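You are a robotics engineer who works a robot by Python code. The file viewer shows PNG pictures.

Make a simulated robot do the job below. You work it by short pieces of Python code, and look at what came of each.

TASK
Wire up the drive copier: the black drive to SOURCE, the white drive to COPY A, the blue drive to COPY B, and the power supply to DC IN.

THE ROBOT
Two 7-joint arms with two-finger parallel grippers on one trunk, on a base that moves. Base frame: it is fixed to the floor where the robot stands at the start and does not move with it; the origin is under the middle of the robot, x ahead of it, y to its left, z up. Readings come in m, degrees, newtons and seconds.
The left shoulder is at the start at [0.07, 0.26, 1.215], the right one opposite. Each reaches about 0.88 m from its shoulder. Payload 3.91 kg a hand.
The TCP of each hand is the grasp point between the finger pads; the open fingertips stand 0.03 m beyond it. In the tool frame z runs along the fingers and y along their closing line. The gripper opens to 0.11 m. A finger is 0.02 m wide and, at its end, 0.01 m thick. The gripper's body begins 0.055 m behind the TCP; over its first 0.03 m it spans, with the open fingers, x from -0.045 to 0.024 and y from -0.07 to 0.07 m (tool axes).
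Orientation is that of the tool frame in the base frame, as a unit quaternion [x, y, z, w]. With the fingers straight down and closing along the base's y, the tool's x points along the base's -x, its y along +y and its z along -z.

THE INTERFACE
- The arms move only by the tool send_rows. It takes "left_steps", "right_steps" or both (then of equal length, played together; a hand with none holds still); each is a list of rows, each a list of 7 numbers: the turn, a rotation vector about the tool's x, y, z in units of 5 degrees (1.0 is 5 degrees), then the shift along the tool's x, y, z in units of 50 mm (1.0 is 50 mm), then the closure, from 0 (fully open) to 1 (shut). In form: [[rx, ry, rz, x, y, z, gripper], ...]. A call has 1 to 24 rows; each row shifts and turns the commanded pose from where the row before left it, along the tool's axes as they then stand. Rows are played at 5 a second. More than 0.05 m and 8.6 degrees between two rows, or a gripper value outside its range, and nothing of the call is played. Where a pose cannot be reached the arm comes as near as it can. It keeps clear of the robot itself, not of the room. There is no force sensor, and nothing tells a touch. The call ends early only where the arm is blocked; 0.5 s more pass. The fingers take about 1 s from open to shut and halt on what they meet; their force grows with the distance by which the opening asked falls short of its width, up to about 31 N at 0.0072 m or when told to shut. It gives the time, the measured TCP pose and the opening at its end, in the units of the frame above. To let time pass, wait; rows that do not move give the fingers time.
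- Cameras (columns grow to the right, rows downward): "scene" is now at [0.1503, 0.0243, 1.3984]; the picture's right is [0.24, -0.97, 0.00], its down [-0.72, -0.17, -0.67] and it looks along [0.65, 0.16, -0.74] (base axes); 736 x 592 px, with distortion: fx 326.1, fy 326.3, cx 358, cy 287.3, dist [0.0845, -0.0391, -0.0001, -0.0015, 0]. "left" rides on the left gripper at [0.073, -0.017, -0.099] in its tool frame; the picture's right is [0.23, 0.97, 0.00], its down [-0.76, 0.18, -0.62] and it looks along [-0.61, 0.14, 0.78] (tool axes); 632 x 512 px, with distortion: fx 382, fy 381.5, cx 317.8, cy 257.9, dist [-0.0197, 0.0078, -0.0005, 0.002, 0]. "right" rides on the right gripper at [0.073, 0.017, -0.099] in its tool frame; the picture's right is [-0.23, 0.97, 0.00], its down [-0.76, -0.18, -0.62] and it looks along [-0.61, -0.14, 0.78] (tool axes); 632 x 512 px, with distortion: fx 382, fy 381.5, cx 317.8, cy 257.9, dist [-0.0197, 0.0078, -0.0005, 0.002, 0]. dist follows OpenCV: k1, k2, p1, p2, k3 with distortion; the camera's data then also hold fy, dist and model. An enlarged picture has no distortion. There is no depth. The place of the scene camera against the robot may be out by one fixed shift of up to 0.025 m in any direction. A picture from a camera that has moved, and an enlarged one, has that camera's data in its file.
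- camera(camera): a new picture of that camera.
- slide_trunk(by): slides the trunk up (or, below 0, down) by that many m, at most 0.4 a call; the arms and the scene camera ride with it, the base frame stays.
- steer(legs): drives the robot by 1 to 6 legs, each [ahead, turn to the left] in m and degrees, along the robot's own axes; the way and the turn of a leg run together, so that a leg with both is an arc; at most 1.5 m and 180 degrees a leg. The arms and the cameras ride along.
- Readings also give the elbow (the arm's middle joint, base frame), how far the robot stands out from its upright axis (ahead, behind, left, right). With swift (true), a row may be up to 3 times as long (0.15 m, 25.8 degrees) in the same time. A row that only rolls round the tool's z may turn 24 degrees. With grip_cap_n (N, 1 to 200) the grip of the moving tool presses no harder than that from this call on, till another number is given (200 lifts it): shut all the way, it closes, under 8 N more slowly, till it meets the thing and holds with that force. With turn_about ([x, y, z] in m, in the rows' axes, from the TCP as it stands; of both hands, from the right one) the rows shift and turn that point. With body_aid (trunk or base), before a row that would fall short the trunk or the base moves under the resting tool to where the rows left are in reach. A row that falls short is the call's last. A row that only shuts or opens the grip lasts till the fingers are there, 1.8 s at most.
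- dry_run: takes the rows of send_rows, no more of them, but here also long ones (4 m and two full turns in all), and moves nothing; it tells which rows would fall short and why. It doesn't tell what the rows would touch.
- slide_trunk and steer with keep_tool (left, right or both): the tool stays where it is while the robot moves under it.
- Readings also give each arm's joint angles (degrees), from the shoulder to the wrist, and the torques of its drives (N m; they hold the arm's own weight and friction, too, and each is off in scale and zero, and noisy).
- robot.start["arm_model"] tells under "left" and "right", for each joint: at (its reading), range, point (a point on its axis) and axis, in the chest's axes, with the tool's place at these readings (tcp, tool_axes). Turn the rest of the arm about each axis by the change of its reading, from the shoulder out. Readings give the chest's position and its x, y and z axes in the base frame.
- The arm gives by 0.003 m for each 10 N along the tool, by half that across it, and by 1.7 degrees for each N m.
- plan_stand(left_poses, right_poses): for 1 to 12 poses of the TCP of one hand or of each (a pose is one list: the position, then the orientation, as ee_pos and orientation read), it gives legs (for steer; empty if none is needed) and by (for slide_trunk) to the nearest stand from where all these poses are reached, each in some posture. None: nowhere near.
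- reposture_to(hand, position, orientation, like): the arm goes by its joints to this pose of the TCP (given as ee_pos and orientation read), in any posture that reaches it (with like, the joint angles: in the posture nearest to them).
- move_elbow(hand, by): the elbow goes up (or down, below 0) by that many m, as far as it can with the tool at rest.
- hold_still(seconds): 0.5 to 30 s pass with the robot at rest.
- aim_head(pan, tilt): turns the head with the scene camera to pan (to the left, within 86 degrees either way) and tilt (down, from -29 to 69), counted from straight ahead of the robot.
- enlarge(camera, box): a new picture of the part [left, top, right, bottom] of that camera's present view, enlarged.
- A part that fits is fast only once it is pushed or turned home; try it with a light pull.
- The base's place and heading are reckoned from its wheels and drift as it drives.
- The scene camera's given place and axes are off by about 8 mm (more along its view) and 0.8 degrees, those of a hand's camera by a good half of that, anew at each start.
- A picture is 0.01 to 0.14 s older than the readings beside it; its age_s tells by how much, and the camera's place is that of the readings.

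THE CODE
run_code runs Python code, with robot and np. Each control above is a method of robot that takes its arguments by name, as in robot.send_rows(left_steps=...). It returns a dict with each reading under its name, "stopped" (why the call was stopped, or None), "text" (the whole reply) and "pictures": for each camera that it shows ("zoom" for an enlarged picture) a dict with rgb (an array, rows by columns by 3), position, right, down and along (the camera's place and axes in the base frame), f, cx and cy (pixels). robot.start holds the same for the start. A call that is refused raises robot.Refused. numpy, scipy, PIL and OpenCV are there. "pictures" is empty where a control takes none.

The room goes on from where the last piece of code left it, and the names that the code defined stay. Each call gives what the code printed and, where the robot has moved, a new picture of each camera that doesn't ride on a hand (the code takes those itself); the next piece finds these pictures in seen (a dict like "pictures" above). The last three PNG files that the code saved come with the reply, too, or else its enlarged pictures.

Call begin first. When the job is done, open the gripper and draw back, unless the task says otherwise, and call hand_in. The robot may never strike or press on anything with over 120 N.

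Request:
begin()

```text
The code runs in /workdir/runs/start0.
time_s: 0.0
left_ee_pos: [0.573, 0.2685, 1.1446]
left_orientation: [0.0, 1.0, -0.001, 0.0]
left_width: 0.11
left_joint angles: [125.0, 25.9, -117.3, 83.6, -83.6, 32.0, 141.9]
left_joint torques: [21.11, -3.45, 6.18, -5.39, 0.18, 0.24, -0.12]
left_elbow: [0.366, 0.4025, 1.4077]
right_ee_pos: [0.3623, -0.1348, 1.1267]
right_orientation: [-0.001, 1.0, 0.0, 0.001]
right_width: 0.1101
right_joint angles: [118.4, 22.7, -82.8, 133.9, -83.6, 31.2, -155.4]
right_joint torques: [17.8, -0.52, 8.64, -4.06, 0.18, -0.07, -0.23]
right_elbow: [0.3865, -0.3765, 1.3915]
trunk travel left (down, up): [-0.725, 0.215]
robot x, y, heading: [0.0003, -0.0026, -0.1]
stands out: [0.627, 0.284, 0.483, 0.447]
chest position: [-0.0003, -0.0004, 1.214]
chest axes: [[1.0, 0.0, -0.0002], [0.0, 1.0, 0.0], [0.0002, 0.0, 1.0]]
head pan, tilt: [13.7, 47.7]
at 0 s; pictures: scene
```

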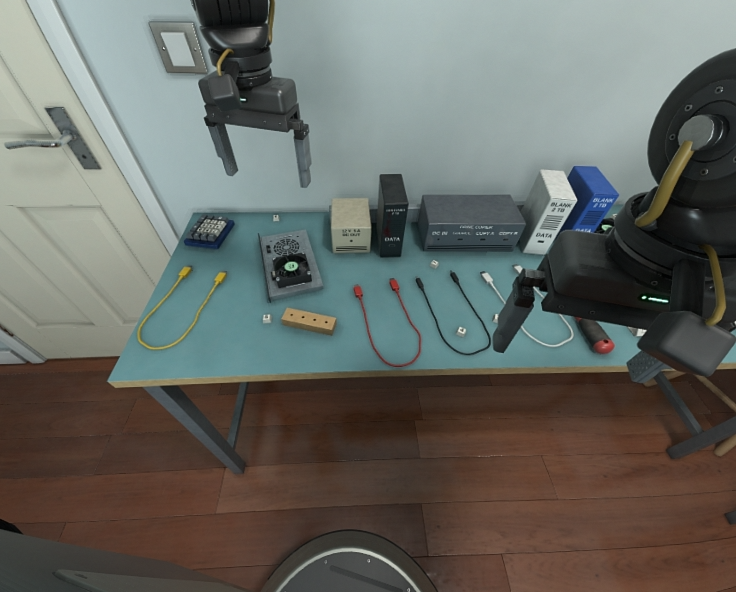

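```python
print(robot.start.keys())
print(robot.start['arm_model'])
p=robot.start['pictures']['scene']
print({k:v for k,v in p.items() if k!='rgb'})
r=robot.enlarge(camera='scene',box=[320,160,480,290])
r=robot.enlarge(camera='scene',box=[460,160,620,290])
r=robot.enlarge(camera='scene',box=[340,250,580,380])
print(r['text'])
```

```text
dict_keys(['stopped', 'text', 'time_s', 'left_ee_pos', 'left_orientation', 'left_width', 'left_joint angles', 'left_joint torques', 'left_elbow', 'right_ee_pos', 'right_orientation', 'right_width', 'right_joint angles', 'right_joint torques', 'right_elbow', 'trunk travel left (down, up)', 'robot x, y, heading', 'stands out', 'chest position', 'chest axes', 'head pan, tilt', 'pictures', 'arm_model'])
{'left': {'at': [125.05, 25.86, -117.28, 83.55, -83.65, 32.04, 141.88], 'range': [[-66.0, 170.0], [-23.0, 147.0], [-147.0, 147.0], [2.0, 144.0], [-84.0, 84.0], [-115.0, 115.0], [-172.0, 172.0]], 'point': [[0.0698, 0.1877, 0.0001], [0.0698, 0.2601, 0.0001], [0.1534, 0.3096, 0.0588], [0.3665, 0.4003, 0.191], [0.5403, 0.2435, 0.1857], [0.5727, 0.2689, 0.12], [0.5727, 0.2689, 0.065]], 'axis': [[0.0, -1.0, 0.0], [-0.5744, 0.0, 0.8186], [-0.7366, -0.4361, -0.5169], [0.3469, 0.4125, -0.8423], [-0.6668, -0.5232, -0.5307], [-0.6172, 0.7868, -0.0002], [-0.0003, 0.0, 1.0]], 'slides': [False, False, False, False, False, False, False], 'tcp': [0.5727, 0.2689, -0.07], 'tool_axes': [[-1.0, 0.0001, -0.0003], [0.0001, 1.0, 0.0], [0.0003, 0.0, -1.0]]}, 'right': {'at': [118.4, 22.75, -82.85, 133.93, -83.65, 31.22, -155.37], 'range': [[-66.0, 170.0], [-23.0, 147.0], [-147.0, 147.0], [2.0, 144.0], [-84.0, 84.0], [-115.0, 115.0], [-172.0, 172.0]], 'point': [[0.0698, -0.1878, 0.0001], [0.0698, -0.2602, 0.0001], [0.1619, -0.3041, 0.0499], [0.3854, -0.3781, 0.1751],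 [0.3253, -0.1519, 0.1694], [0.3619, -0.1351, 0.1031], [0.3619, -0.1351, 0.0481]], 'axis': [[0.0, -1.0, 0.0], [0.4757, 0.0, -0.8796], [0.8112, -0.3867, 0.4387], [-0.5144, -0.1148, 0.8498], [0.7772, 0.3564, 0.5186], [-0.4171, 0.9089, 0.0005], [0.0, 0.0006, -1.0]], 'slides': [False, False, False, False, False, False, False], 'tcp': [0.3619, -0.135, -0.0869], 'tool_axes': [[-1.0, -0.0004, 0.0], [-0.0004, 1.0, 0.0006], [0.0, 0.0006, -1.0]]}}
{'position': array([0.1503, 0.0243, 1.3984]), 'right': array([ 0.236 , -0.9717,  0.    ]), 'down': array([-0.719 , -0.1746, -0.6727]), 'along': array([ 0.6537,  0.1588, -0.7399]), 'f': 326.1, 'cx': 358.0, 'cy': 287.3, 'fy': 326.3, 'dist': array([ 0.0845, -0.0391, -0.0001, -0.0015,  0.    ]), 'model': 'radial', 'age_s': 0.09}
3.14 times; it has an f, cx and cy of its own
at 0 s; pictures: 002_zoom.png, 003_zoom.png, 004_zoom.png
```

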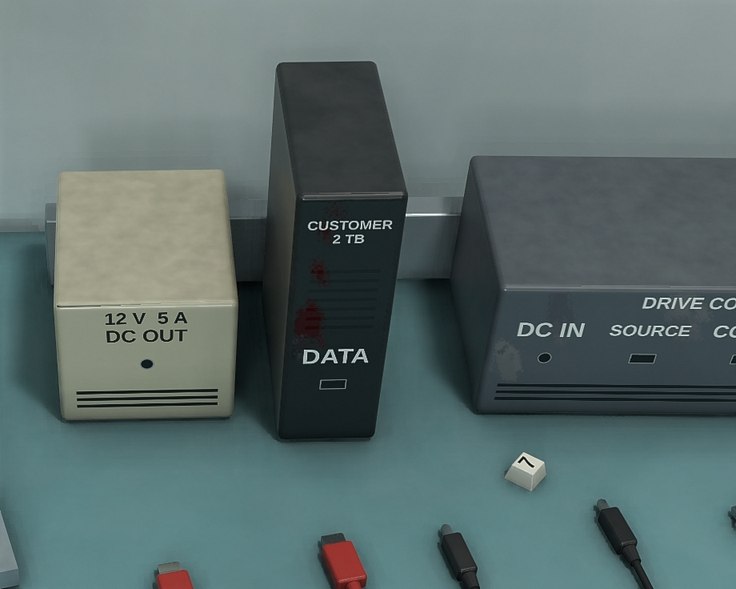

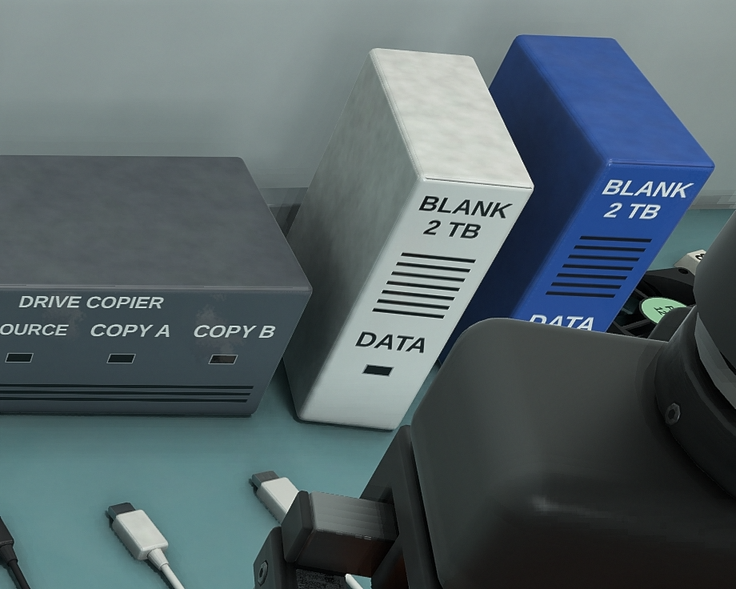

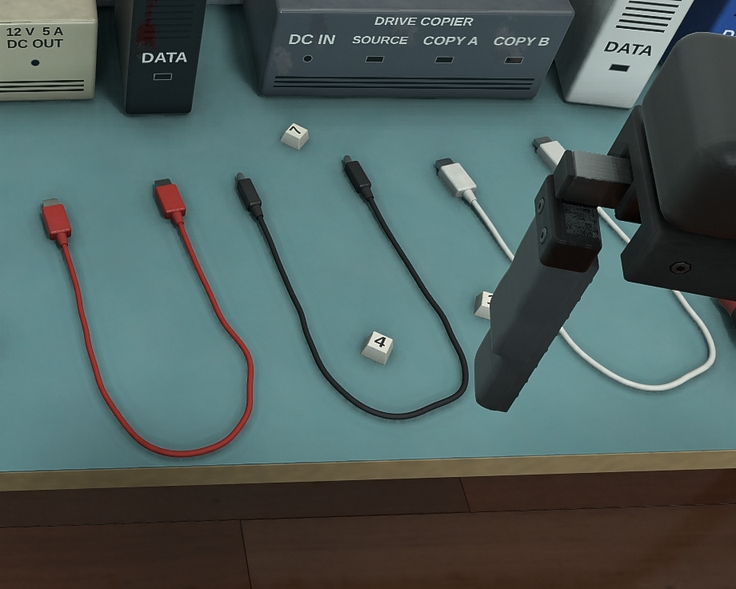

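```python
import cv2, json
from PIL import Image
from scipy.spatial.transform import Rotation as Rot
np.set_printoptions(precision=4,suppress=True,linewidth=160)
def save(p,name):
    Image.fromarray(np.asarray(p['rgb']).astype(np.uint8)).save(name)
def ray(p,u,v):
    K=np.array([[p['f'],0,p['cx']],[0,p.get('fy',p['f']),p['cy']],[0,0,1.]])
    d=np.array(p.get('dist',np.zeros(5)),float)
    x,y=cv2.undistortPoints(np.array([[[u,v]]],float),K,d)[0,0]
    w=np.array(p['right'])*x+np.array(p['down'])*y+np.array(p['along'])
    return np.array(p['position'],float),w/np.linalg.norm(w)
def onz(p,u,v,z):
    o,w=ray(p,u,v); return o+w*(z-o[2])/w[2]
def proj(p,X):
    X=np.atleast_2d(X)-np.array(p['position'])
    c=np.stack([X@np.array(p['right']),X@np.array(p['down']),X@np.array(p['along'])],1)
    K=np.array([[p['f'],0,p['cx']],[0,p.get('fy',p['f']),p['cy']],[0,0,1.]])
    d=np.array(p.get('dist',np.zeros(5)),float)
    return cv2.projectPoints(c,np.zeros(3),np.zeros(3),K,d)[0][:,0]
def tri(rays):
    A=np.zeros((3,3));b=np.zeros(3)
    for o,w in rays:
        M=np.eye(3)-np.outer(w,w);A+=M;b+=M@o
    X=np.linalg.solve(A,b)
    return X,[float(np.linalg.norm(np.cross(X-o,w))) for o,w in rays]
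S0=robot.start['pictures']['scene']
rl=robot.camera(camera='left'); rr=robot.camera(camera='right')
print(rl['text']); print(rl.keys())
L0=rl['pictures']['left'];R0=rr['pictures']['right']
save(L0,'l.png');save(R0,'r.png')
print({k:v for k,v in L0.items() if k!='rgb'})
```

```text
taken
dict_keys(['stopped', 'text', 'taken', 'pictures'])
{'position': array([0.5005, 0.2525, 1.2442]), 'right': array([-0.2266,  0.974 , -0.0008]), 'down': array([0.7618, 0.1778, 0.6229]), 'along': array([ 0.6069,  0.1406, -0.7822]), 'f': 382.0, 'cx': 317.8, 'cy': 257.9, 'fy': 381.5, 'dist': array([-0.0197,  0.0078, -0.0005,  0.002 ,  0.    ]), 'model': 'radial', 'age_s': 0.088}
at 0 s; pictures: l.png, r.png
```

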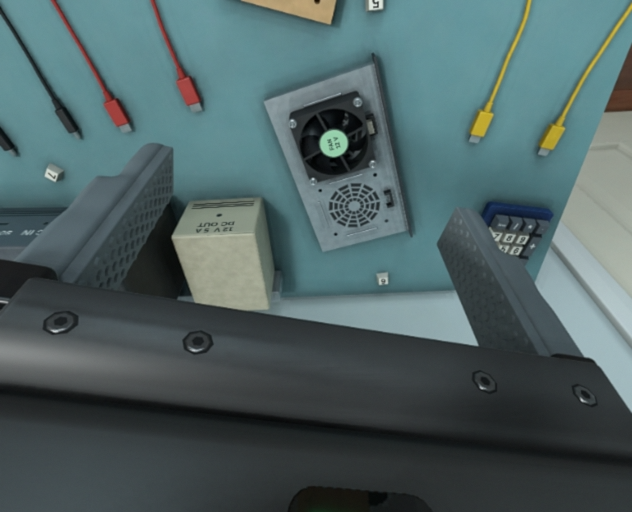

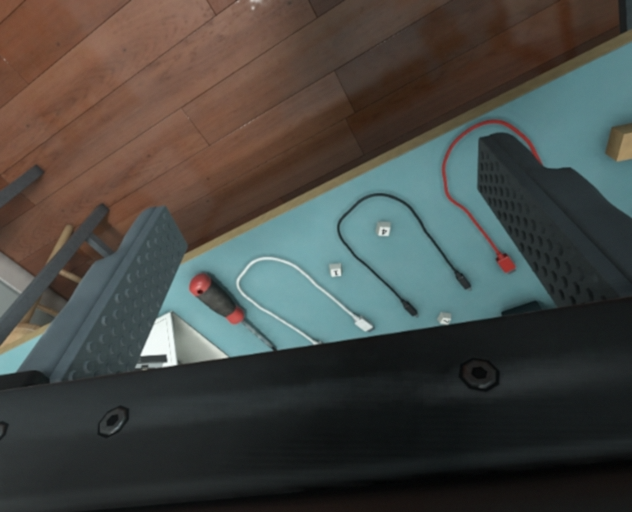

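```python
print(tri([ray(S0,434.3,263.3),ray(R0,445,318),ray(L0,54,173)]))
print(tri([ray(S0,461.5,330.5),ray(R0,384,229)]))
print(tri([ray(S0,276,217),ray(L0,382,279)]))
print(tri([ray(S0,291,266.5),ray(L0,333,143)]))
print(tri([ray(S0,394,285),ray(L0,117,112),ray(R0,506,262)]))
```

```text
(array([ 0.7843, -0.0228,  0.8108]), [0.00933031881085894, 0.005938865320073907, 0.0037962959877854])
(array([ 0.5947, -0.0977,  0.8065]), [0.006798619521046501, 0.006798619521046757])
(array([0.796 , 0.4033, 0.8833]), [0.0009930282854010532, 0.0009930282854009086])
(array([0.6406, 0.301 , 0.8739]), [0.000734975731950522, 0.0007349757319507021])
(array([0.6854, 0.064 , 0.8122]), [0.008221252699824043, 0.0015575603203011792, 0.006838560068429889])
at 0 s; pictures: none, as the robot has not moved
```

```python
for n,(u,v) in dict(fl=(108,381),fr=(628,366),bl=(192,212),psu_l=(333,252),psu_r=(370,251),blk_l=(380,256),blk_r=(401,255),cop_l=(424,250),cop_r=(514,250),wh_l=(524,252),wh_r=(546,254),y1=(185,271),y2=(220,277),r1=(358,291),r2=(394,285),b1=(419,283),b2=(454,277),w1=(487,277),w2=(519,269)).items():
    print(n,onz(S0,u,v,0.80))
r=robot.aim_head(pan=-25,tilt=45)
print(r['text'])
```

```text
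fl [0.3321 0.5584 0.8   ]
fr [ 0.601  -0.4152  0.8   ]
bl [0.8609 0.7173 0.8   ]
psu_l [0.79   0.2503 0.8   ]
psu_r [0.8181 0.1525 0.8   ]
blk_l [0.8046 0.1218 0.8   ]
blk_r [0.8219 0.0671 0.8   ]
cop_l [0.8568 0.0087 0.8   ]
cop_r [ 0.9122 -0.2273  0.8   ]
wh_l [ 0.9096 -0.2523  0.8   ]
wh_r [ 0.9141 -0.307   0.8   ]
y1 [0.6297 0.5927 0.8   ]
y2 [0.6311 0.498  0.8   ]
r1 [0.6671 0.1498 0.8   ]
r2 [0.7077 0.0673 0.8   ]
b1 [0.7292 0.0077 0.8   ]
b2 [ 0.7708 -0.0757  0.8   ]
w1 [ 0.79   -0.1557  0.8   ]
w2 [ 0.8383 -0.2344  0.8   ]
time_s: 1.4
left_ee_pos: [0.5731, 0.2685, 1.1446]
left_orientation: [0.0, 1.0, -0.001, 0.0]
left_width: 0.11
left_joint angles: [125.0, 25.9, -117.3, 83.6, -83.6, 32.0, 141.9]
left_joint torques: [21.01, -3.43, 6.26, -5.42, 0.21, 0.26, -0.1]
left_elbow: [0.366, 0.4025, 1.4077]
right_ee_pos: [0.3623, -0.1348, 1.1267]
right_orientation: [-0.001, 1.0, 0.0, 0.001]
right_width: 0.1101
right_joint angles: [118.4, 22.7, -82.8, 133.9, -83.6, 31.2, -155.4]
right_joint torques: [17.81, -0.48, 8.58, -3.99, 0.21, -0.06, -0.24]
right_elbow: [0.3865, -0.3765, 1.3915]
trunk travel left (down, up): [-0.725, 0.215]
robot x, y, heading: [0.0003, -0.0026, -0.1]
stands out: [0.627, 0.284, 0.483, 0.447]
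chest position: [-0.0003, -0.0004, 1.214]
chest axes: [[1.0, 0.0, -0.0002], [0.0, 1.0, 0.0], [0.0002, 0.0, 1.0]]
head pan, tilt: [-24.9, 45.1]
at 1 s; pictures: scene
```

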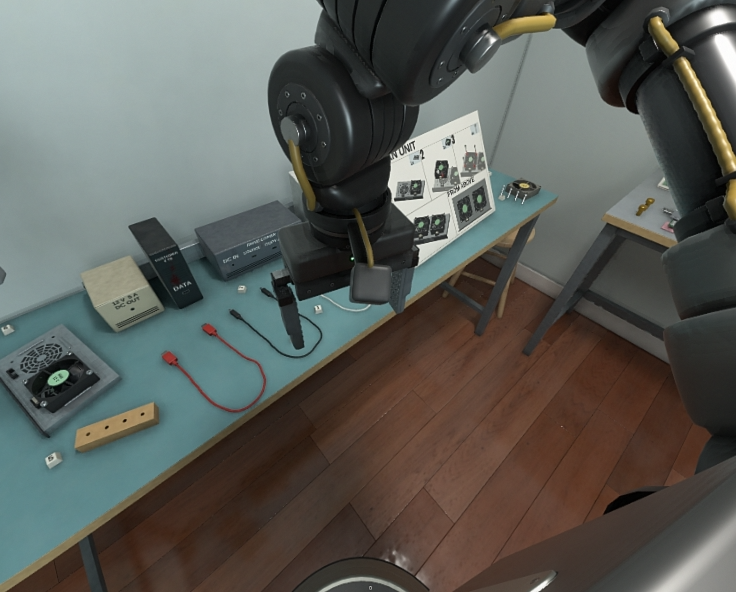

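```python
ST={}
def upd(r):
    for k,v in r.items():
        if k not in('pictures','text'): ST[k]=v
    if r.get('stopped'): print('STOPPED:',r['stopped'])
    return r
upd(r)
def pose(h):
    return np.array(ST[h+'_ee_pos'],float),Rot.from_quat(ST[h+'_orientation']).as_matrix()
GR={'left':0.0,'right':0.0}
def rv(R): return Rot.from_matrix(R).as_rotvec()
def ex(v): return Rot.from_rotvec(v).as_matrix()
def nrows(p0,R0,p1,R1,step,astep):
    return max(1,int(np.ceil(max(np.linalg.norm(p1-p0)/step,np.degrees(np.linalg.norm(rv(R0.T@R1)))/astep)-1e-9)))
def interp(p0,R0,p1,R1,n):
    w=rv(R0.T@R1)
    return [(p0+(p1-p0)*i/n,R0@ex(w*i/n)) for i in range(1,n+1)]
def torows(p,R,poses,g):
    rows=[]
    for p1,R1 in poses:
        rows.append([*map(float,np.degrees(rv(R.T@R1))/5),*map(float,R.T@(p1-p)/0.05),float(g)]); p,R=p1,R1
    return rows
def move(left=None,right=None,step=0.03,astep=6,dry=False,**kw):
    """left/right: (p,R) or list of (p,R) waypoints (equal counts)"""
    T={h:(t if isinstance(t,list) else [t]) for h,t in (('left',left),('right',right)) if t is not None}
    cur={h:pose(h) for h in T}; st=dict(cur); P={h:[] for h in T}
    for i in range(len(next(iter(T.values())))):
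        tg={h:(np.array(T[h][i][0],float),cur[h][1] if T[h][i][1] is None else T[h][i][1]) for h in T}
        n=max(nrows(*cur[h],*tg[h],step,astep) for h in T)
        for h in T: P[h]+=interp(*cur[h],*tg[h],n); cur[h]=tg[h]
    rows={h:torows(*st[h],P[h],GR[h]) for h in T}
    N=len(next(iter(rows.values())))
    if dry:
        r=robot.dry_run(**{h+'_steps':rows[h][:24] for h in T}); print(r['text']); return r
    for i in range(0,N,24):
        r=upd(robot.send_rows(**{h+'_steps':rows[h][i:i+24] for h in T},**kw))
        if r.get('stopped'): print(r['text']); break
    for h in T:
        p,R=pose(h); print(h,'at',p,'err mm',(p-cur[h][0])*1e3,'deg',np.round(np.degrees(np.linalg.norm(rv(R.T@cur[h][1]))),2),'w',ST[h+'_width'])
    return r
RD=np.array([[-1,0,0],[0,1,0],[0,0,-1.]])
r=move(left=([0.36,0.30,1.2],RD),right=([0.33,-0.30,1.2],RD))
print(r['text'])
r=upd(robot.aim_head(pan=-15,tilt=42))
```

```text
left at [0.3858 0.2975 1.1931] err mm [25.8 -2.5 -6.9] deg 0.23 w 0.11
right at [ 0.3364 -0.2626  1.185 ] err mm [  6.4  37.4 -15. ] deg 0.16 w 0.1101
time_s: 3.4
left_ee_pos: [0.3858, 0.2975, 1.1931]
left_orientation: [0.0, 1.0, 0.0, 0.002]
left_width: 0.11
left_joint angles: [150.4, 42.3, -120.7, 127.8, -74.8, 41.3, 169.1]
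left_joint torques: [11.77, -8.36, 5.04, -6.74, 0.13, 0.34, -0.14]
left_elbow: [0.2298, 0.496, 1.4684]
right_ee_pos: [0.3364, -0.2626, 1.185]
right_orientation: [-0.001, 1.0, 0.0, 0.001]
right_width: 0.1101
right_joint angles: [136.9, 44.6, -92.2, 139.8, -83.1, 44.9, -172.7]
right_joint torques: [13.04, -6.2, 7.11, -5.45, 0.12, -0.07, -0.22]
right_elbow: [0.2705, -0.5028, 1.4288]
right hand out of reach, approached as far as the arm can: row 7 (row 7: joint 5, 7 at its end (1 is at the shoulder); short by 0.018 m and 0.0 degrees)
left joints allow a turn about the tool's z of: [340.0, 0.0]
right joints allow a turn about the tool's z of: [340.0, 0.0]
trunk travel left (down, up): [-0.725, 0.215]
robot x, y, heading: [0.0003, -0.0026, -0.1]
stands out: [0.434, 0.284, 0.574, 0.57]
chest position: [-0.0005, 0.0002, 1.2151]
chest axes: [[1.0, -0.0002, 0.0001], [0.0002, 1.0, -0.0004], [-0.0001, 0.0004, 1.0]]
head pan, tilt: [-24.9, 45.1]
at 4 s; pictures: scene
```

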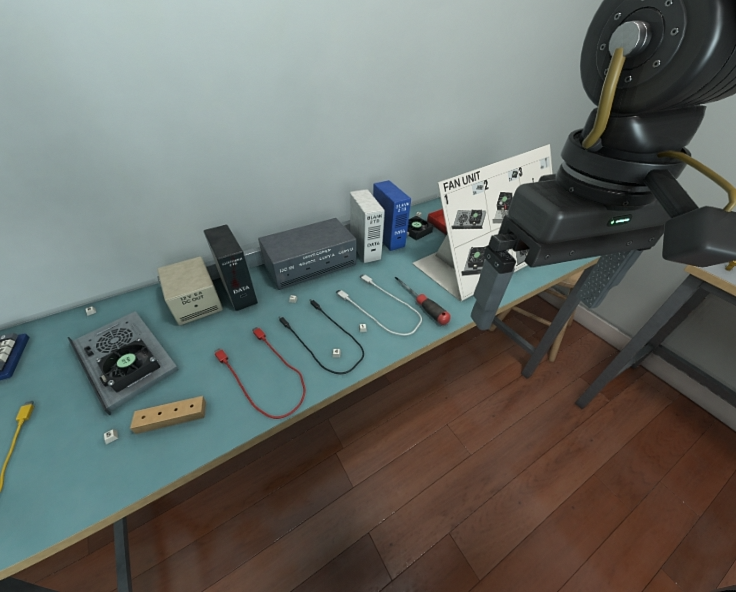

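```python
S1=seen['scene']
TH=np.radians(15.4)
def TR(th=None):
    th=TH if th is None else th
    return np.array([[np.cos(th),-np.sin(th),0],[np.sin(th),np.cos(th),0],[0,0,1]])
def ab(X): return TR().T@np.array(X,float)
def xy(*A): return TR()@np.array(A if len(A)==3 else A[0],float)
for n,(u,v) in dict(card_back=(414,263),card_front=(461,300),blue_l=(390,250),blue_r=(405,246),wh_l=(366,262),wh_r=(381,257),sd=(443,319),sdtip=(397,277),k7=(293,298),k4=(336,352),k3=(363,327),e1=(0,572),e2=(470,323)).items():
    print(n,ab(onz(S1,u,v,0.80)))
print(ab(ray(S1,439,183)[0]),ab(ray(S1,439,183)[1]))
r=robot.enlarge(camera='scene',box=[330,160,500,340])
r=robot.enlarge(camera='scene',box=[0,380,80,440])
```

```text
card_back [ 0.736  -0.6142  0.8   ]
card_front [ 0.5448 -0.6225  0.8   ]
blue_l [ 0.8288 -0.5899  0.8   ]
blue_r [ 0.8223 -0.6442  0.8   ]
wh_l [ 0.8143 -0.4912  0.8   ]
wh_r [ 0.8123 -0.5447  0.8   ]
sd [ 0.5166 -0.5356  0.8   ]
sdtip [ 0.7083 -0.5315  0.8   ]
k7 [ 0.7784 -0.2394  0.8   ]
k4 [ 0.5622 -0.2567  0.8   ]
k3 [ 0.5951 -0.3485  0.8   ]
e1 [0.4663 0.3216 0.8   ]
e2 [ 0.4733 -0.5838  0.8   ]
[ 0.1431 -0.069   1.4096] [ 0.6489 -0.6453 -0.4033]
at 4 s; pictures: 012_zoom.png, 013_zoom.png
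```

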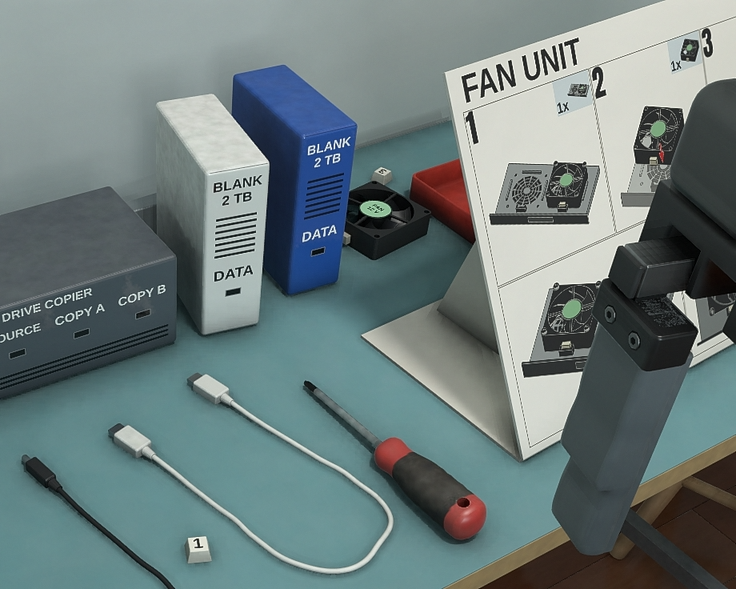

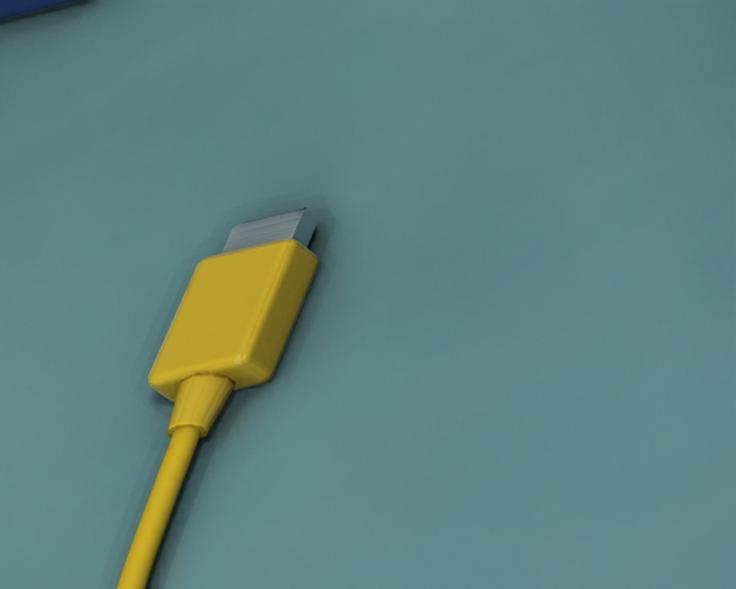

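```python
r=upd(robot.steer(legs=[[0,-45.5],[0.308,0],[0,61.0]]))
print(r['text'])
r=upd(robot.aim_head(pan=0,tilt=50))
```

```text
time_s: 11.5
left_ee_pos: [0.5031, 0.1657, 1.1945]
left_orientation: [-0.132, 0.991, 0.0, 0.0]
left_width: 0.11
left_joint angles: [150.3, 42.3, -120.5, 127.7, -74.9, 41.4, 169.1]
left_joint torques: [11.53, -7.12, 4.91, -6.74, 0.12, 0.15, -0.15]
left_elbow: [0.3014, 0.315, 1.4668]
right_ee_pos: [0.6001, -0.3868, 1.1839]
right_orientation: [-0.131, 0.991, 0.001, -0.001]
right_width: 0.1101
right_joint angles: [136.7, 44.5, -92.1, 139.7, -83.2, 44.9, -172.7]
right_joint torques: [13.64, -5.43, 7.47, -5.18, 0.22, -0.11, -0.25]
right_elbow: [0.5969, -0.6376, 1.4269]
trunk travel left (down, up): [-0.726, 0.214]
robot x, y, heading: [0.206, -0.221, 14.9]
stands out: [0.435, 0.284, 0.572, 0.571]
chest position: [0.2078, -0.2225, 1.2152]
chest axes: [[0.9655, 0.2606, -0.0001], [-0.2606, 0.9655, 0.0006], [0.0003, -0.0006, 1.0]]
head pan, tilt: [-15.0, 42.0]
at 13 s; pictures: scene
```

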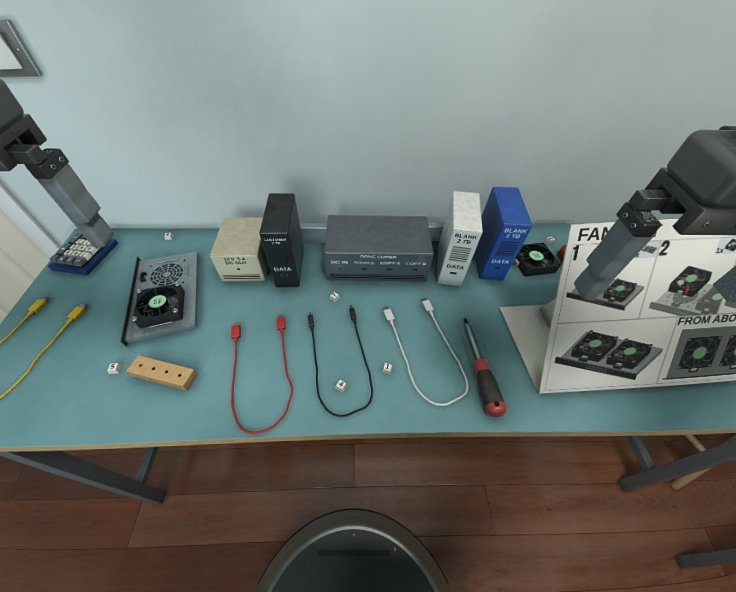

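```python
S2=seen['scene']
AM=robot.start['arm_model']
def fk(h,q):
    m=AM[h];R=np.eye(3);t=np.zeros(3);pts=[]
    for i in range(7):
        P=np.array(m['point'][i]);pts.append(R@P+t)
        Ri=ex(np.array(m['axis'][i])/np.linalg.norm(m['axis'][i])*np.radians(q[i]-m['at'][i]))
        t=t+R@(P-Ri@P);R=R@Ri
    C=np.array(ST['chest axes']).T;c=np.array(ST['chest position'])
    return C@(R@np.array(m['tcp'])+t)+c, C@R@np.array(m['tool_axes']).T, np.array(pts)@C.T+c
for h in('left','right'):
    p,R,pts=fk(h,ST[h+'_joint angles']);print(p-pose(h)[0],np.degrees(rv(R.T@pose(h)[1])))
def RT(yaw=0,tilt=0,roll=0):
    return TR()@ex([0,0,np.radians(yaw)])@ex([np.radians(roll),0,0])@ex([0,-np.radians(tilt),0])@RD
def snap(h,name=None):
    p=robot.camera(camera=h)['pictures'][h]
    p['tool']=pose(h);p['hand']=h
    if name: save(p,name)
    return p
def zoom(h,box,name=None):
    p=robot.enlarge(camera=h,box=[int(b) for b in box])['pictures']['zoom']
    if h!='scene': p['tool']=pose(h)
    p['hand']=h
    if name: save(p,name)
    return p
def up(p,name):
    Image.fromarray(np.ascontiguousarray(np.asarray(p['rgb']).astype(np.uint8)[::-1,::-1])).save(name)
r=move(left=(xy(0.62,-0.08,1.05),RT(0,10)))
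print(r['text'])
V={'left':[],'right':[]}
V['left'].append(snap('left','l.png'))
```

```text
[ 0.0003 -0.0007  0.0002] [ 0.0387 -0.0715  0.0188]
[ 0.0004 -0.0012  0.0005] [-0.0387  0.0436  0.0996]
left at [0.5202 0.1541 1.1722] err mm [-98.7836  66.5828 122.2   ] deg 8.39 w 0.11
time_s: 13.9
left_ee_pos: [0.5202, 0.1541, 1.1722]
left_orientation: [-0.131, 0.991, 0.002, 0.014]
left_width: 0.11
left_joint angles: [136.8, 43.5, -105.1, 128.2, -83.4, 35.6, 172.5]
left_joint torques: [14.21, -6.86, 5.58, -6.12, 0.25, 0.29, -0.14]
left_elbow: [0.3445, 0.331, 1.4248]
left hand out of reach, approached as far as the arm can: row 2 (row 2: joint 5, 7 at its end (1 is at the shoulder); short by 0.027 m and 1.0 degrees)
right_ee_pos: [0.5996, -0.3869, 1.184]
right_orientation: [-0.131, 0.991, 0.001, -0.001]
right_width: 0.1101
right_joint angles: [136.8, 44.5, -92.1, 139.7, -83.2, 44.9, -172.7]
right_joint torques: [13.52, -5.52, 7.42, -4.96, 0.23, -0.16, -0.25]
right_elbow: [0.5969, -0.6376, 1.4269]
left joints allow a turn about the tool's z of: [340.0, 0.0]
trunk travel left (down, up): [-0.726, 0.214]
robot x, y, heading: [0.2059, -0.221, 14.9]
stands out: [0.444, 0.284, 0.571, 0.57]
chest position: [0.2075, -0.2224, 1.215]
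chest axes: [[0.9657, 0.2598, 0.0001], [-0.2598, 0.9657, 0.0004], [0.0, -0.0004, 1.0]]
head pan, tilt: [-0.1, 50.0]
at 14 s; pictures: scene, l.png
```

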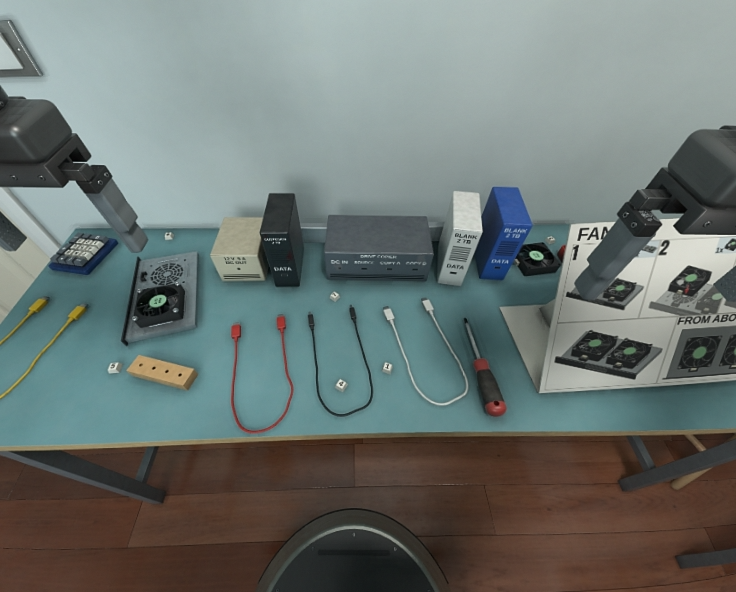

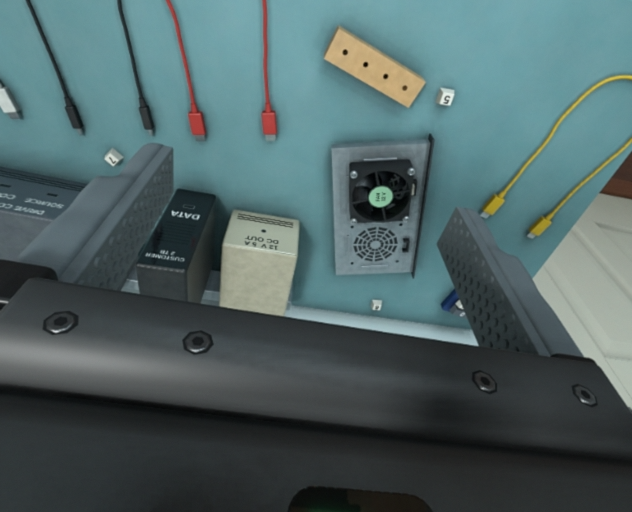

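```python
from scipy.optimize import least_squares
def ik(h,p,R,q0,wc=0.0,dz=0):
    rg=np.array(AM[h]['range']);mid=rg.mean(1);hw=(rg[:,1]-rg[:,0])/2
    def f(q):
        p1,R1,_=fk(h,q)
        return np.r_[(p1+[0,0,dz]-p)*100,rv(R1.T@R)*20,wc*((q-mid)/hw)**3]
    s=least_squares(f,np.clip(q0,rg[:,0]+.01,rg[:,1]-.01),bounds=(rg[:,0],rg[:,1]),max_nfev=60)
    q=s.x;return q,np.linalg.norm(f(q)[:6]),np.minimum(q-rg[:,0],rg[:,1]-q).min()
def iks(h,p,R,n=25,dz=0):
    rg=np.array(AM[h]['range']);out=[];rng=np.random.default_rng(0)
    for i in range(n):
        q,e,m=ik(h,p,R,rng.uniform(rg[:,0],rg[:,1]),0.1,dz)
        if e<0.1 and not any(np.abs(q-o[0]).max()<8 for o in out): out.append((q,e,m))
    for q,e,m in sorted(out,key=lambda o:-o[2]): print(h,np.round(q),round(m),'elbow',ab(fk(h,q)[2][3]))
    return out
for h,A in (('left',(0.8,-0.1,0.86)),('left',(0.68,-0.03,0.83)),('left',(0.62,-0.08,1.05)),('right',(0.8,-0.4,0.86)),('right',(0.62,-0.35,1.05))):
    print(A);iks(h,xy(A),RT(0,20),n=14)
```

```text
(0.8, -0.1, 0.86)
left [ 82.  20. -98.  74. -66. -20. 142.] 18 elbow [0.576  0.0859 1.1632]
(0.68, -0.03, 0.83)
left [  81.   36. -104.  106.  -65.  -31.  156.] 16 elbow [0.531  0.1878 1.1555]
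(0.62, -0.08, 1.05)
left [ 125.   26. -120.  130.  -64.   -4. -170.] 2 elbow [0.5102 0.1281 1.406 ]
(0.8, -0.4, 0.86)
right [ 82.  13. -97.  70. -67. -21. 143.] 17 elbow [ 0.5801 -0.5896  1.1597]
right [ 76.  14. -82.  67. -74. -30. 137.] 10 elbow [ 0.5731 -0.5917  1.1257]
(0.62, -0.35, 1.05)
right [ 125.    7. -117.  121.  -61.    0. -160.] 12 elbow [ 0.527  -0.5509  1.4217]
at 14 s; pictures: none, as the robot has not moved
```

```python
for dz in (0.1,0.18):
  print('dz',dz)
  for h,A,t in (('left',(0.8,-0.1,0.86),20),('left',(0.8,-0.4,0.86),20),('left',(0.68,-0.03,0.83),20),('left',(0.62,-0.08,1.05),20),('left',(0.55,-0.08,1.05),20),('left',(0.75,0.4,0.83),20),('right',(0.8,-0.4,0.86),20),('right',(0.8,-0.2,0.86),20),('right',(0.62,-0.35,1.05),20)):
    q,e,m=ik(h,xy(A),RT(0,t),[82,20,-98,74,-66,-20,142],0.1,dz);print(h,A,np.round(q),round(e,2),round(m),ab(fk(h,q)[2][3])+[0,0,dz])
```

```text
dz 0.1
left (0.8, -0.1, 0.86) [ 62.  17. -74.  60. -62. -37. 117.] 0.0 22 [0.5435 0.0711 1.1481]
left (0.8, -0.4, 0.86) [ 54. -23. -45.  26. -19. -59.  66.] 2.24 0 [ 0.4982 -0.1797  1.132 ]
left (0.68, -0.03, 0.83) [ 55.  36. -80.  92. -61. -43. 131.] 0.0 23 [0.4818 0.1837 1.1306]
left (0.62, -0.08, 1.05) [ 88.  35. -90. 123. -84. -19. 172.] 2.87 0 [0.5395 0.1825 1.3056]
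left (0.55, -0.08, 1.05) [ 121.   27. -147.  140.  -31.  -28.  172.] 5.19 0 [0.5225 0.1461 1.469 ]
left (0.75, 0.4, 0.83) [  62.   39. -144.   10.   -0.   43.  129.] 0.48 3 [0.47   0.213  1.1476]
right (0.8, -0.4, 0.86) [ 62.  11. -74.  55. -62. -39. 117.] 0.0 22 [ 0.5465 -0.5754  1.1466]
right (0.8, -0.2, 0.86) [ 53. -20. -40.  28. -18. -64.  60.] 0.0 3 [ 0.5021 -0.3838  1.1228]
right (0.62, -0.35, 1.05) [ 88.  18. -89. 111. -84. -17. 172.] 4.87 0 [ 0.5777 -0.6207  1.3007]
dz 0.18
left (0.8, -0.1, 0.86) [ 53.  12. -66.  46. -47. -39.  96.] 0.0 35 [0.519  0.0405 1.1771]
left (0.8, -0.4, 0.86) [ 49. -23. -49.  19. -11. -47.  61.] 4.73 0 [ 0.4804 -0.1807  1.1876]
left (0.68, -0.03, 0.83) [ 38.  31. -65.  79. -46. -48. 104.] 0.0 38 [0.4333 0.1598 1.1373]
left (0.62, -0.08, 1.05) [ 76.  33. -90. 119. -84. -33. 172.] 1.34 0 [0.5371 0.1692 1.3139]
left (0.55, -0.08, 1.05) [ 69.  39. -86. 131. -84. -36. 172.] 4.02 0 [0.506  0.2046 1.286 ]
left (0.75, 0.4, 0.83) [  54.   37. -138.   10.   -0.   32.  127.] 3.79 8 [0.4552 0.1976 1.19  ]
right (0.8, -0.4, 0.86) [ 51.   6. -61.  41. -44. -44.  90.] 0.0 29 [ 0.5149 -0.545   1.1703]
right (0.8, -0.2, 0.86) [ 50. -23. -39.  14.  -5. -47.  48.] 2.16 0 [ 0.4868 -0.3657  1.1949]
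right (0.62, -0.35, 1.05) [ 75.  17. -89. 107. -84. -31. 172.] 3.22 0 [ 0.5676 -0.6138  1.3016]
at 14 s; pictures: none, as the robot has not moved
```

```python
r=upd(robot.slide_trunk(by=0.12))
print(ab(pose('left')[0]),ab(pose('right')[0]))
move(left=[(xy(0.66,0.01,1.22),RT(0,0)),(xy(0.68,-0.05,1.0),RT(0,0))],dry=True)
move(right=[(xy(0.62,-0.45,1.24),RT(0,0)),(xy(0.68,-0.42,1.0),RT(0,0))],dry=True)
```

```text
[0.5432 0.0117 1.2909] [ 0.4761 -0.5324  1.3044]
every row is in reach
right hand would fall short: row 1, 2, 3, 4, 5, 13, 15 (row 1: joint 5, 7 at its end (1 is at the shoulder); short by 0.011 m and 0.0 degrees; another posture of the arm reaches the last pose; with body_aid the robot looks for a place from which the rows are in reach)
at 16 s; pictures: scene
```

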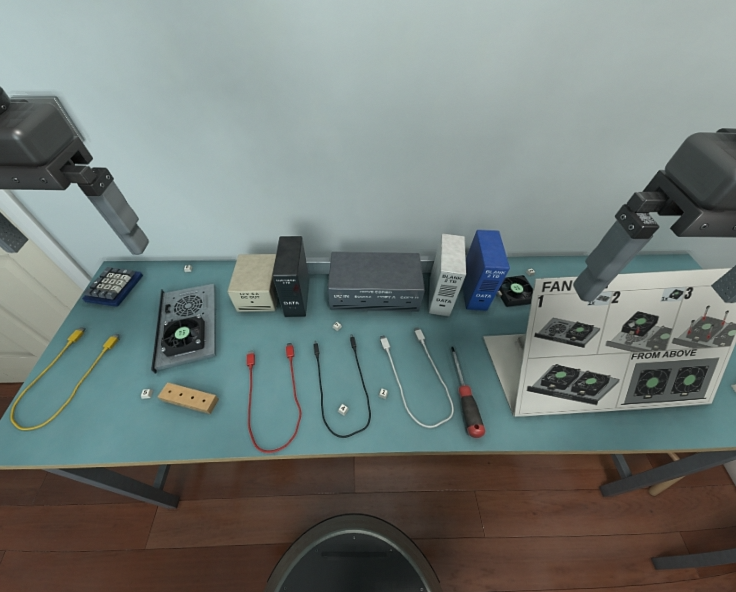

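```python
S3=seen['scene']
r=move(left=[(xy(0.66,0.01,1.22),RT(0,0)),(xy(0.68,-0.05,1.0),RT(0,0))])
print(ST['left_joint angles'])
V['left'].append(snap('left','l.png'))
q,e,m=ik('right',xy(0.72,-0.47,1.27),RT(0,0),[120,20,-115,85,-80,30,142],0.1);print(q,e,m)
r=upd(robot.reposture_to(hand='right',position=list(map(float,xy(0.72,-0.47,1.27))),orientation=list(map(float,Rot.from_matrix(RT(0,0)).as_quat())),like=list(map(float,q))))
print(r['text'])
```

```text
left at [0.6677 0.1309 1.0017] err mm [-1.1627 -1.4734  1.7   ] deg 0.16 w 0.11
[98.7, 25.3, -120.0, 96.1, -63.2, 5.3, 160.1]
[ 129.903    14.6518 -127.5419   82.4392  -70.2567   41.2979  151.7431] 0.0004404799591271154 13.743285073678834
time_s: 25.6
left_ee_pos: [0.6675, 0.1307, 1.0014]
left_orientation: [-0.133, 0.991, 0.0, -0.001]
left_width: 0.11
left_joint angles: [98.4, 25.2, -120.1, 95.8, -62.9, 5.0, 160.0]
left_joint torques: [22.21, -2.0, 6.91, -2.8, 0.21, 0.27, -0.09]
left_elbow: [0.5092, 0.2724, 1.3719]
right_ee_pos: [0.8202, -0.2627, 1.2697]
right_orientation: [-0.131, 0.991, -0.003, -0.002]
right_width: 0.1101
right_joint angles: [128.9, 15.2, -125.8, 82.5, -72.1, 40.0, 151.5]
right_joint torques: [22.78, -1.15, 7.62, -5.24, 0.07, -0.17, -0.23]
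right_elbow: [0.6547, -0.4468, 1.5542]
trunk travel left (down, up): [-0.846, 0.094]
robot x, y, heading: [0.206, -0.221, 14.9]
stands out: [0.634, 0.284, 0.476, 0.416]
chest position: [0.2077, -0.2225, 1.3345]
chest axes: [[0.9657, 0.2598, -0.0002], [-0.2598, 0.9657, 0.0001], [0.0002, -0.0001, 1.0]]
head pan, tilt: [-0.1, 50.0]
at 26 s; pictures: scene, l.png
```

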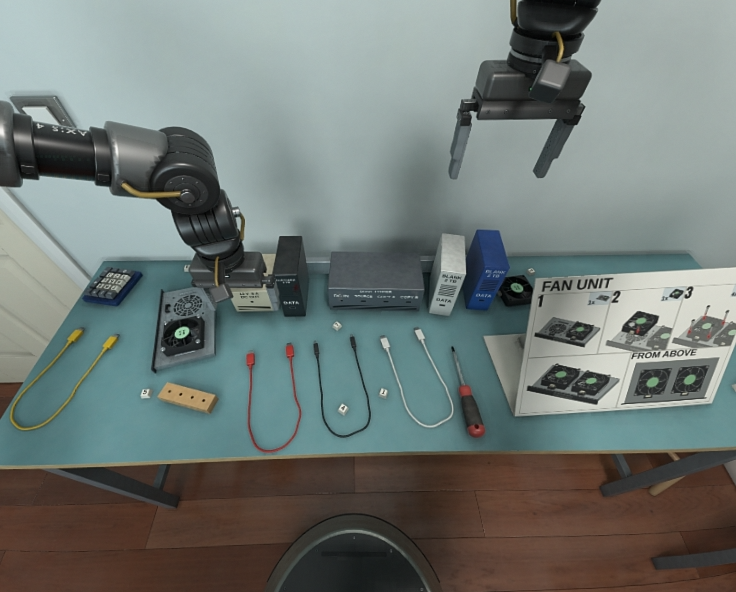

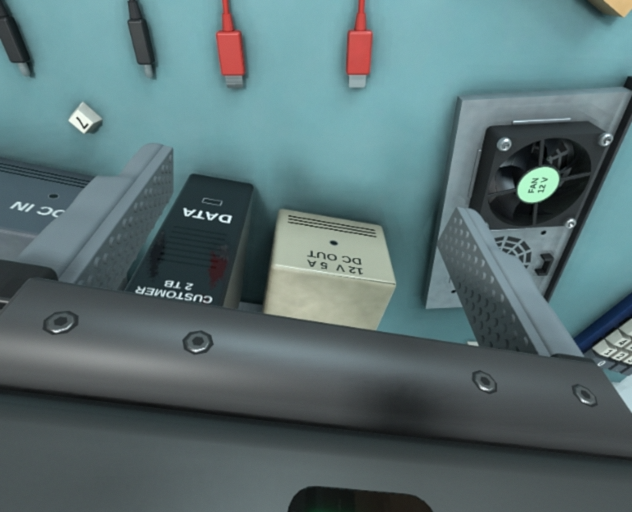

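```python
def view(h):
    p=snap(h); z=zoom(h,[130,0,500,300]); V[h].append(p); V[h].append(z); return p,z
V={'left':[],'right':[]}
p,z=view('left')
print({k:v for k,v in z.items() if k not in('rgb','tool')},z['rgb'].shape);print(p['position'],p['along'])
LP=[((0.66,-0.10,0.95),(0,10,0)),((0.70,-0.12,0.90),(0,20,0)),((0.70,-0.03,0.92),(-30,15,0)),((0.70,-0.17,0.92),(15,15,0)),((0.70,-0.08,0.96),(0,0,-15)),((0.70,-0.12,0.95),(0,10,15)),((0.72,-0.10,0.94),(0,-8,0)),((0.68,-0.19,0.93),(-20,15,0))]
q=ST['left_joint angles']
for A,o in LP:
    q,e,m=ik('left',xy(A),RT(*o),q,0.1);print(A,o,np.round(q),round(e,2),round(m))
```

```text
{'position': array([0.6036, 0.0952, 1.101 ]), 'right': array([-0.4758,  0.8795,  0.0011]), 'down': array([0.689 , 0.3719, 0.6221]), 'along': array([ 0.5468,  0.2967, -0.7829]), 'f': 642.6, 'cx': 322.3, 'cy': 439.1, 'age_s': 0.089, 'hand': 'left'} (511, 632, 3)
[0.6036 0.0952 1.101 ] [ 0.5468  0.2967 -0.7829]
(0.66, -0.1, 0.95) (0, 10, 0) [  86.   24. -110.  101.  -67.  -18.  167.] 0.0 5
(0.7, -0.12, 0.9) (0, 20, 0) [ 71.  22. -96.  91. -67. -36. 153.] 0.0 17
(0.7, -0.03, 0.92) (-30, 15, 0) [ 76.  37. -99.  94. -59. -19. 112.] 0.0 25
(0.7, -0.17, 0.92) (15, 15, 0) [ 70.  12. -88.  81. -82. -34. 172.] 0.0 0
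(0.7, -0.08, 0.96) (0, 0, -15) [  82.   31. -101.   86.  -62.    3.  145.] 0.0 22
(0.7, -0.12, 0.95) (0, 10, 15) [  90.    7. -120.   84.  -73.  -10.  168.] 0.0 4
(0.72, -0.1, 0.94) (0, -8, 0) [  87.   12. -116.   65.  -69.   15.  145.] 0.0 15
(0.68, -0.19, 0.93) (-20, 15, 0) [  80.   15. -104.   92.  -65.  -23.  145.] 0.0 19
at 26 s; pictures: 029_zoom.png
```

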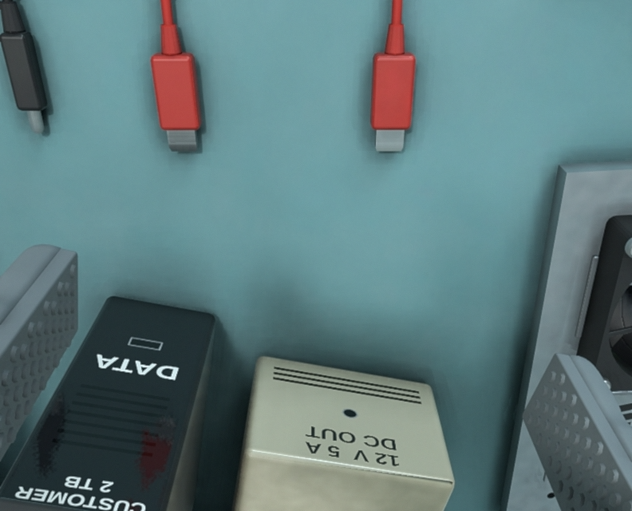

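```python
LP=[((0.68,-0.10,0.95),(0,8,0)),((0.70,-0.12,0.90),(0,20,0)),((0.70,-0.03,0.92),(-30,15,0)),((0.71,-0.16,0.91),(10,12,0)),((0.70,-0.08,0.96),(0,0,-15)),((0.70,-0.12,0.93),(-5,10,15)),((0.72,-0.10,0.94),(0,-8,0)),((0.68,-0.19,0.93),(-20,15,0))]
def montage(ps,name,cols=3,sc=0.66):
    ims=[cv2.resize(np.asarray(p['rgb']).astype(np.uint8) if isinstance(p,dict) else p,(int(632*sc),int(512*sc)),interpolation=cv2.INTER_AREA) for p in ps]
    while len(ims)%cols: ims.append(ims[0]*0)
    Image.fromarray(np.vstack([np.hstack(ims[i:i+cols]) for i in range(0,len(ims),cols)])).save(name)
for A,o in LP:
    r=move(left=(xy(A),RT(*o)))
    robot.hold_still(seconds=0.5); upd(robot.hold_still(seconds=0.5))
    view('left')
montage(V['left'][1::2],'m.png')
```

```text
left at [0.6849 0.0839 0.9499] err mm [ 2.7595 -0.2686 -0.1   ] deg 0.28 w 0.11
left at [0.705  0.0683 0.8997] err mm [-1.7335 -1.8978 -0.3   ] deg 0.61 w 0.11
left at [0.6838 0.1589 0.9207] err mm [0.9665 1.9336 0.7   ] deg 0.45 w 0.11
left at [0.7258 0.034  0.91  ] err mm [-1.1967 -0.2896  0.    ] deg 0.53 w 0.11
left at [0.697  0.1086 0.9605] err mm [ 0.8887 -0.1616  0.5   ] deg 0.34 w 0.11
left at [0.7062 0.0716 0.9312] err mm [-0.5335  1.4022  1.2   ] deg 0.33 w 0.11
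left at [0.7211 0.094  0.9395] err mm [ 0.3957 -0.7909 -0.5   ] deg 0.12 w 0.11
left at [ 0.7054 -0.0027  0.9309] err mm [-0.6405 -0.1     0.9   ] deg 0.17 w 0.11
at 48 s; pictures: scene, m.png
```

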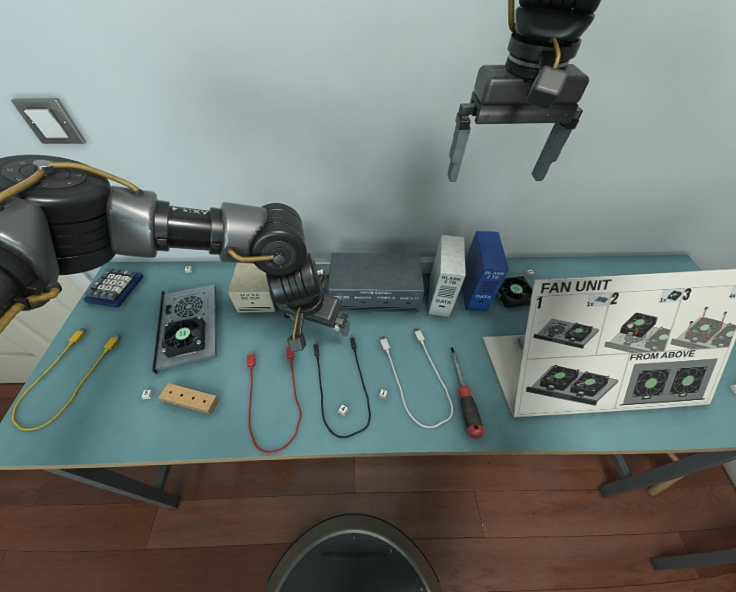

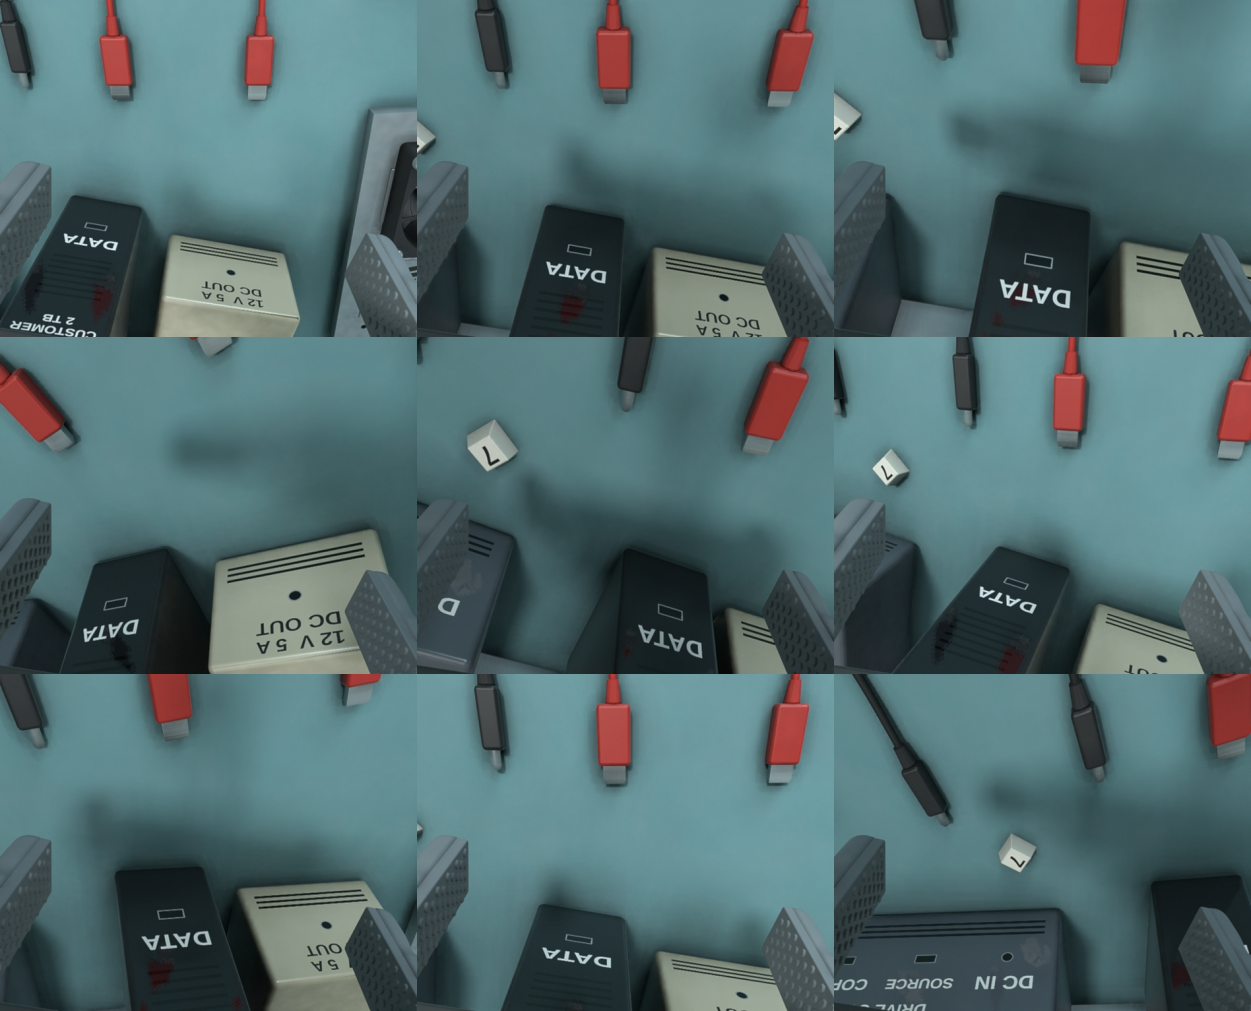

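```python
r=move(left=(xy(0.70,0.06,1.0),RT(0,0)))
RP=[((0.70,-0.42,1.0),(0,0,0)),((0.69,-0.38,0.95),(0,8,0)),((0.70,-0.35,0.90),(0,20,0)),((0.70,-0.42,0.92),(30,15,0)),((0.70,-0.28,0.92),(0,12,0)),((0.70,-0.36,0.96),(0,0,15)),((0.72,-0.34,0.93),(5,10,-15)),((0.72,-0.38,0.94),(0,-8,0)),((0.71,-0.44,0.93),(-12,8,-8)),((0.72,-0.46,0.95),(-12,0,-12))]
q=ST['right_joint angles']
for A,o in RP:
    q,e,m=ik('right',xy(A),RT(*o),q,0.1);print(A,o,np.round(q),round(e,2),round(m),ab(fk('right',q)[2][3]),ab(fk('right',q)[2][4]))
# card corner
print(tri([ray(S2,571,224),ray(S3,537,279),ray(S1,439,183)]))
print(ab(tri([ray(S2,571,224),ray(S3,537,279),ray(S1,439,183)])[0]))
```

```text
left at [0.6604 0.244  0.999 ] err mm [ 1.4666  0.265  -1.    ] deg 0.11 w 0.11
(0.7, -0.42, 1.0) (0, 0, 0) [  94.   16. -113.   85.  -68.    5.  159.] 0.0 13 [ 0.5811 -0.6051  1.3511] [ 0.6931 -0.4174  1.2672]
(0.69, -0.38, 0.95) (0, 8, 0) [  85.   13. -108.   87.  -68.  -12.  163.] 0.0 9 [ 0.5819 -0.5875  1.2942] [ 0.6682 -0.3846  1.2155]
(0.7, -0.35, 0.9) (0, 20, 0) [ 70.  12. -95.  83. -70. -37. 156.] 0.0 14 [ 0.5614 -0.5776  1.205 ] [ 0.654  -0.3694  1.1512]
(0.7, -0.42, 0.92) (30, 15, 0) [  76.   25. -101.   90.  -60.  -21.  120.] 0.0 24 [ 0.5534 -0.661   1.2487] [ 0.6644 -0.4676  1.1773]
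(0.7, -0.28, 0.92) (0, 12, 0) [  76.   -1. -100.   70.  -72.  -21.  159.] 0.0 12 [ 0.5753 -0.495   1.2422] [ 0.671  -0.2899  1.1821]
(0.7, -0.36, 0.96) (0, 0, 15) [ 81.  18. -99.  81. -64.   0. 151.] 0.0 20 [ 0.5727 -0.6177  1.2742] [ 0.6997 -0.4291  1.2185]
(0.72, -0.34, 0.93) (5, 10, -15) [  83.   -5. -114.   65.  -75.  -12.  156.] 0.0 9 [ 0.5803 -0.4692  1.2812] [ 0.6824 -0.2807  1.187 ]
(0.72, -0.38, 0.94) (0, -8, 0) [  85.    3. -115.   58.  -70.   16.  146.] 0.0 14 [ 0.5866 -0.5214  1.2942] [ 0.7392 -0.3681  1.2045]
(0.71, -0.44, 0.93) (-12, 8, -8) [  84.   13. -112.   78.  -72.  -11.  168.] 0.0 4 [ 0.5816 -0.584   1.2879] [ 0.6943 -0.4018  1.1934]
(0.72, -0.46, 0.95) (-12, 0, -12) [  89.    9. -119.   69.  -73.    6.  163.] 0.0 9 [ 0.5871 -0.5605  1.314 ] [ 0.7251 -0.402   1.2109]
(array([ 0.7902, -0.3807,  1.0905]), [0.003338982323873584, 0.00276501134144123, 0.004907187004058755])
[ 0.6607 -0.5768  1.0905]
at 50 s; pictures: scene
```

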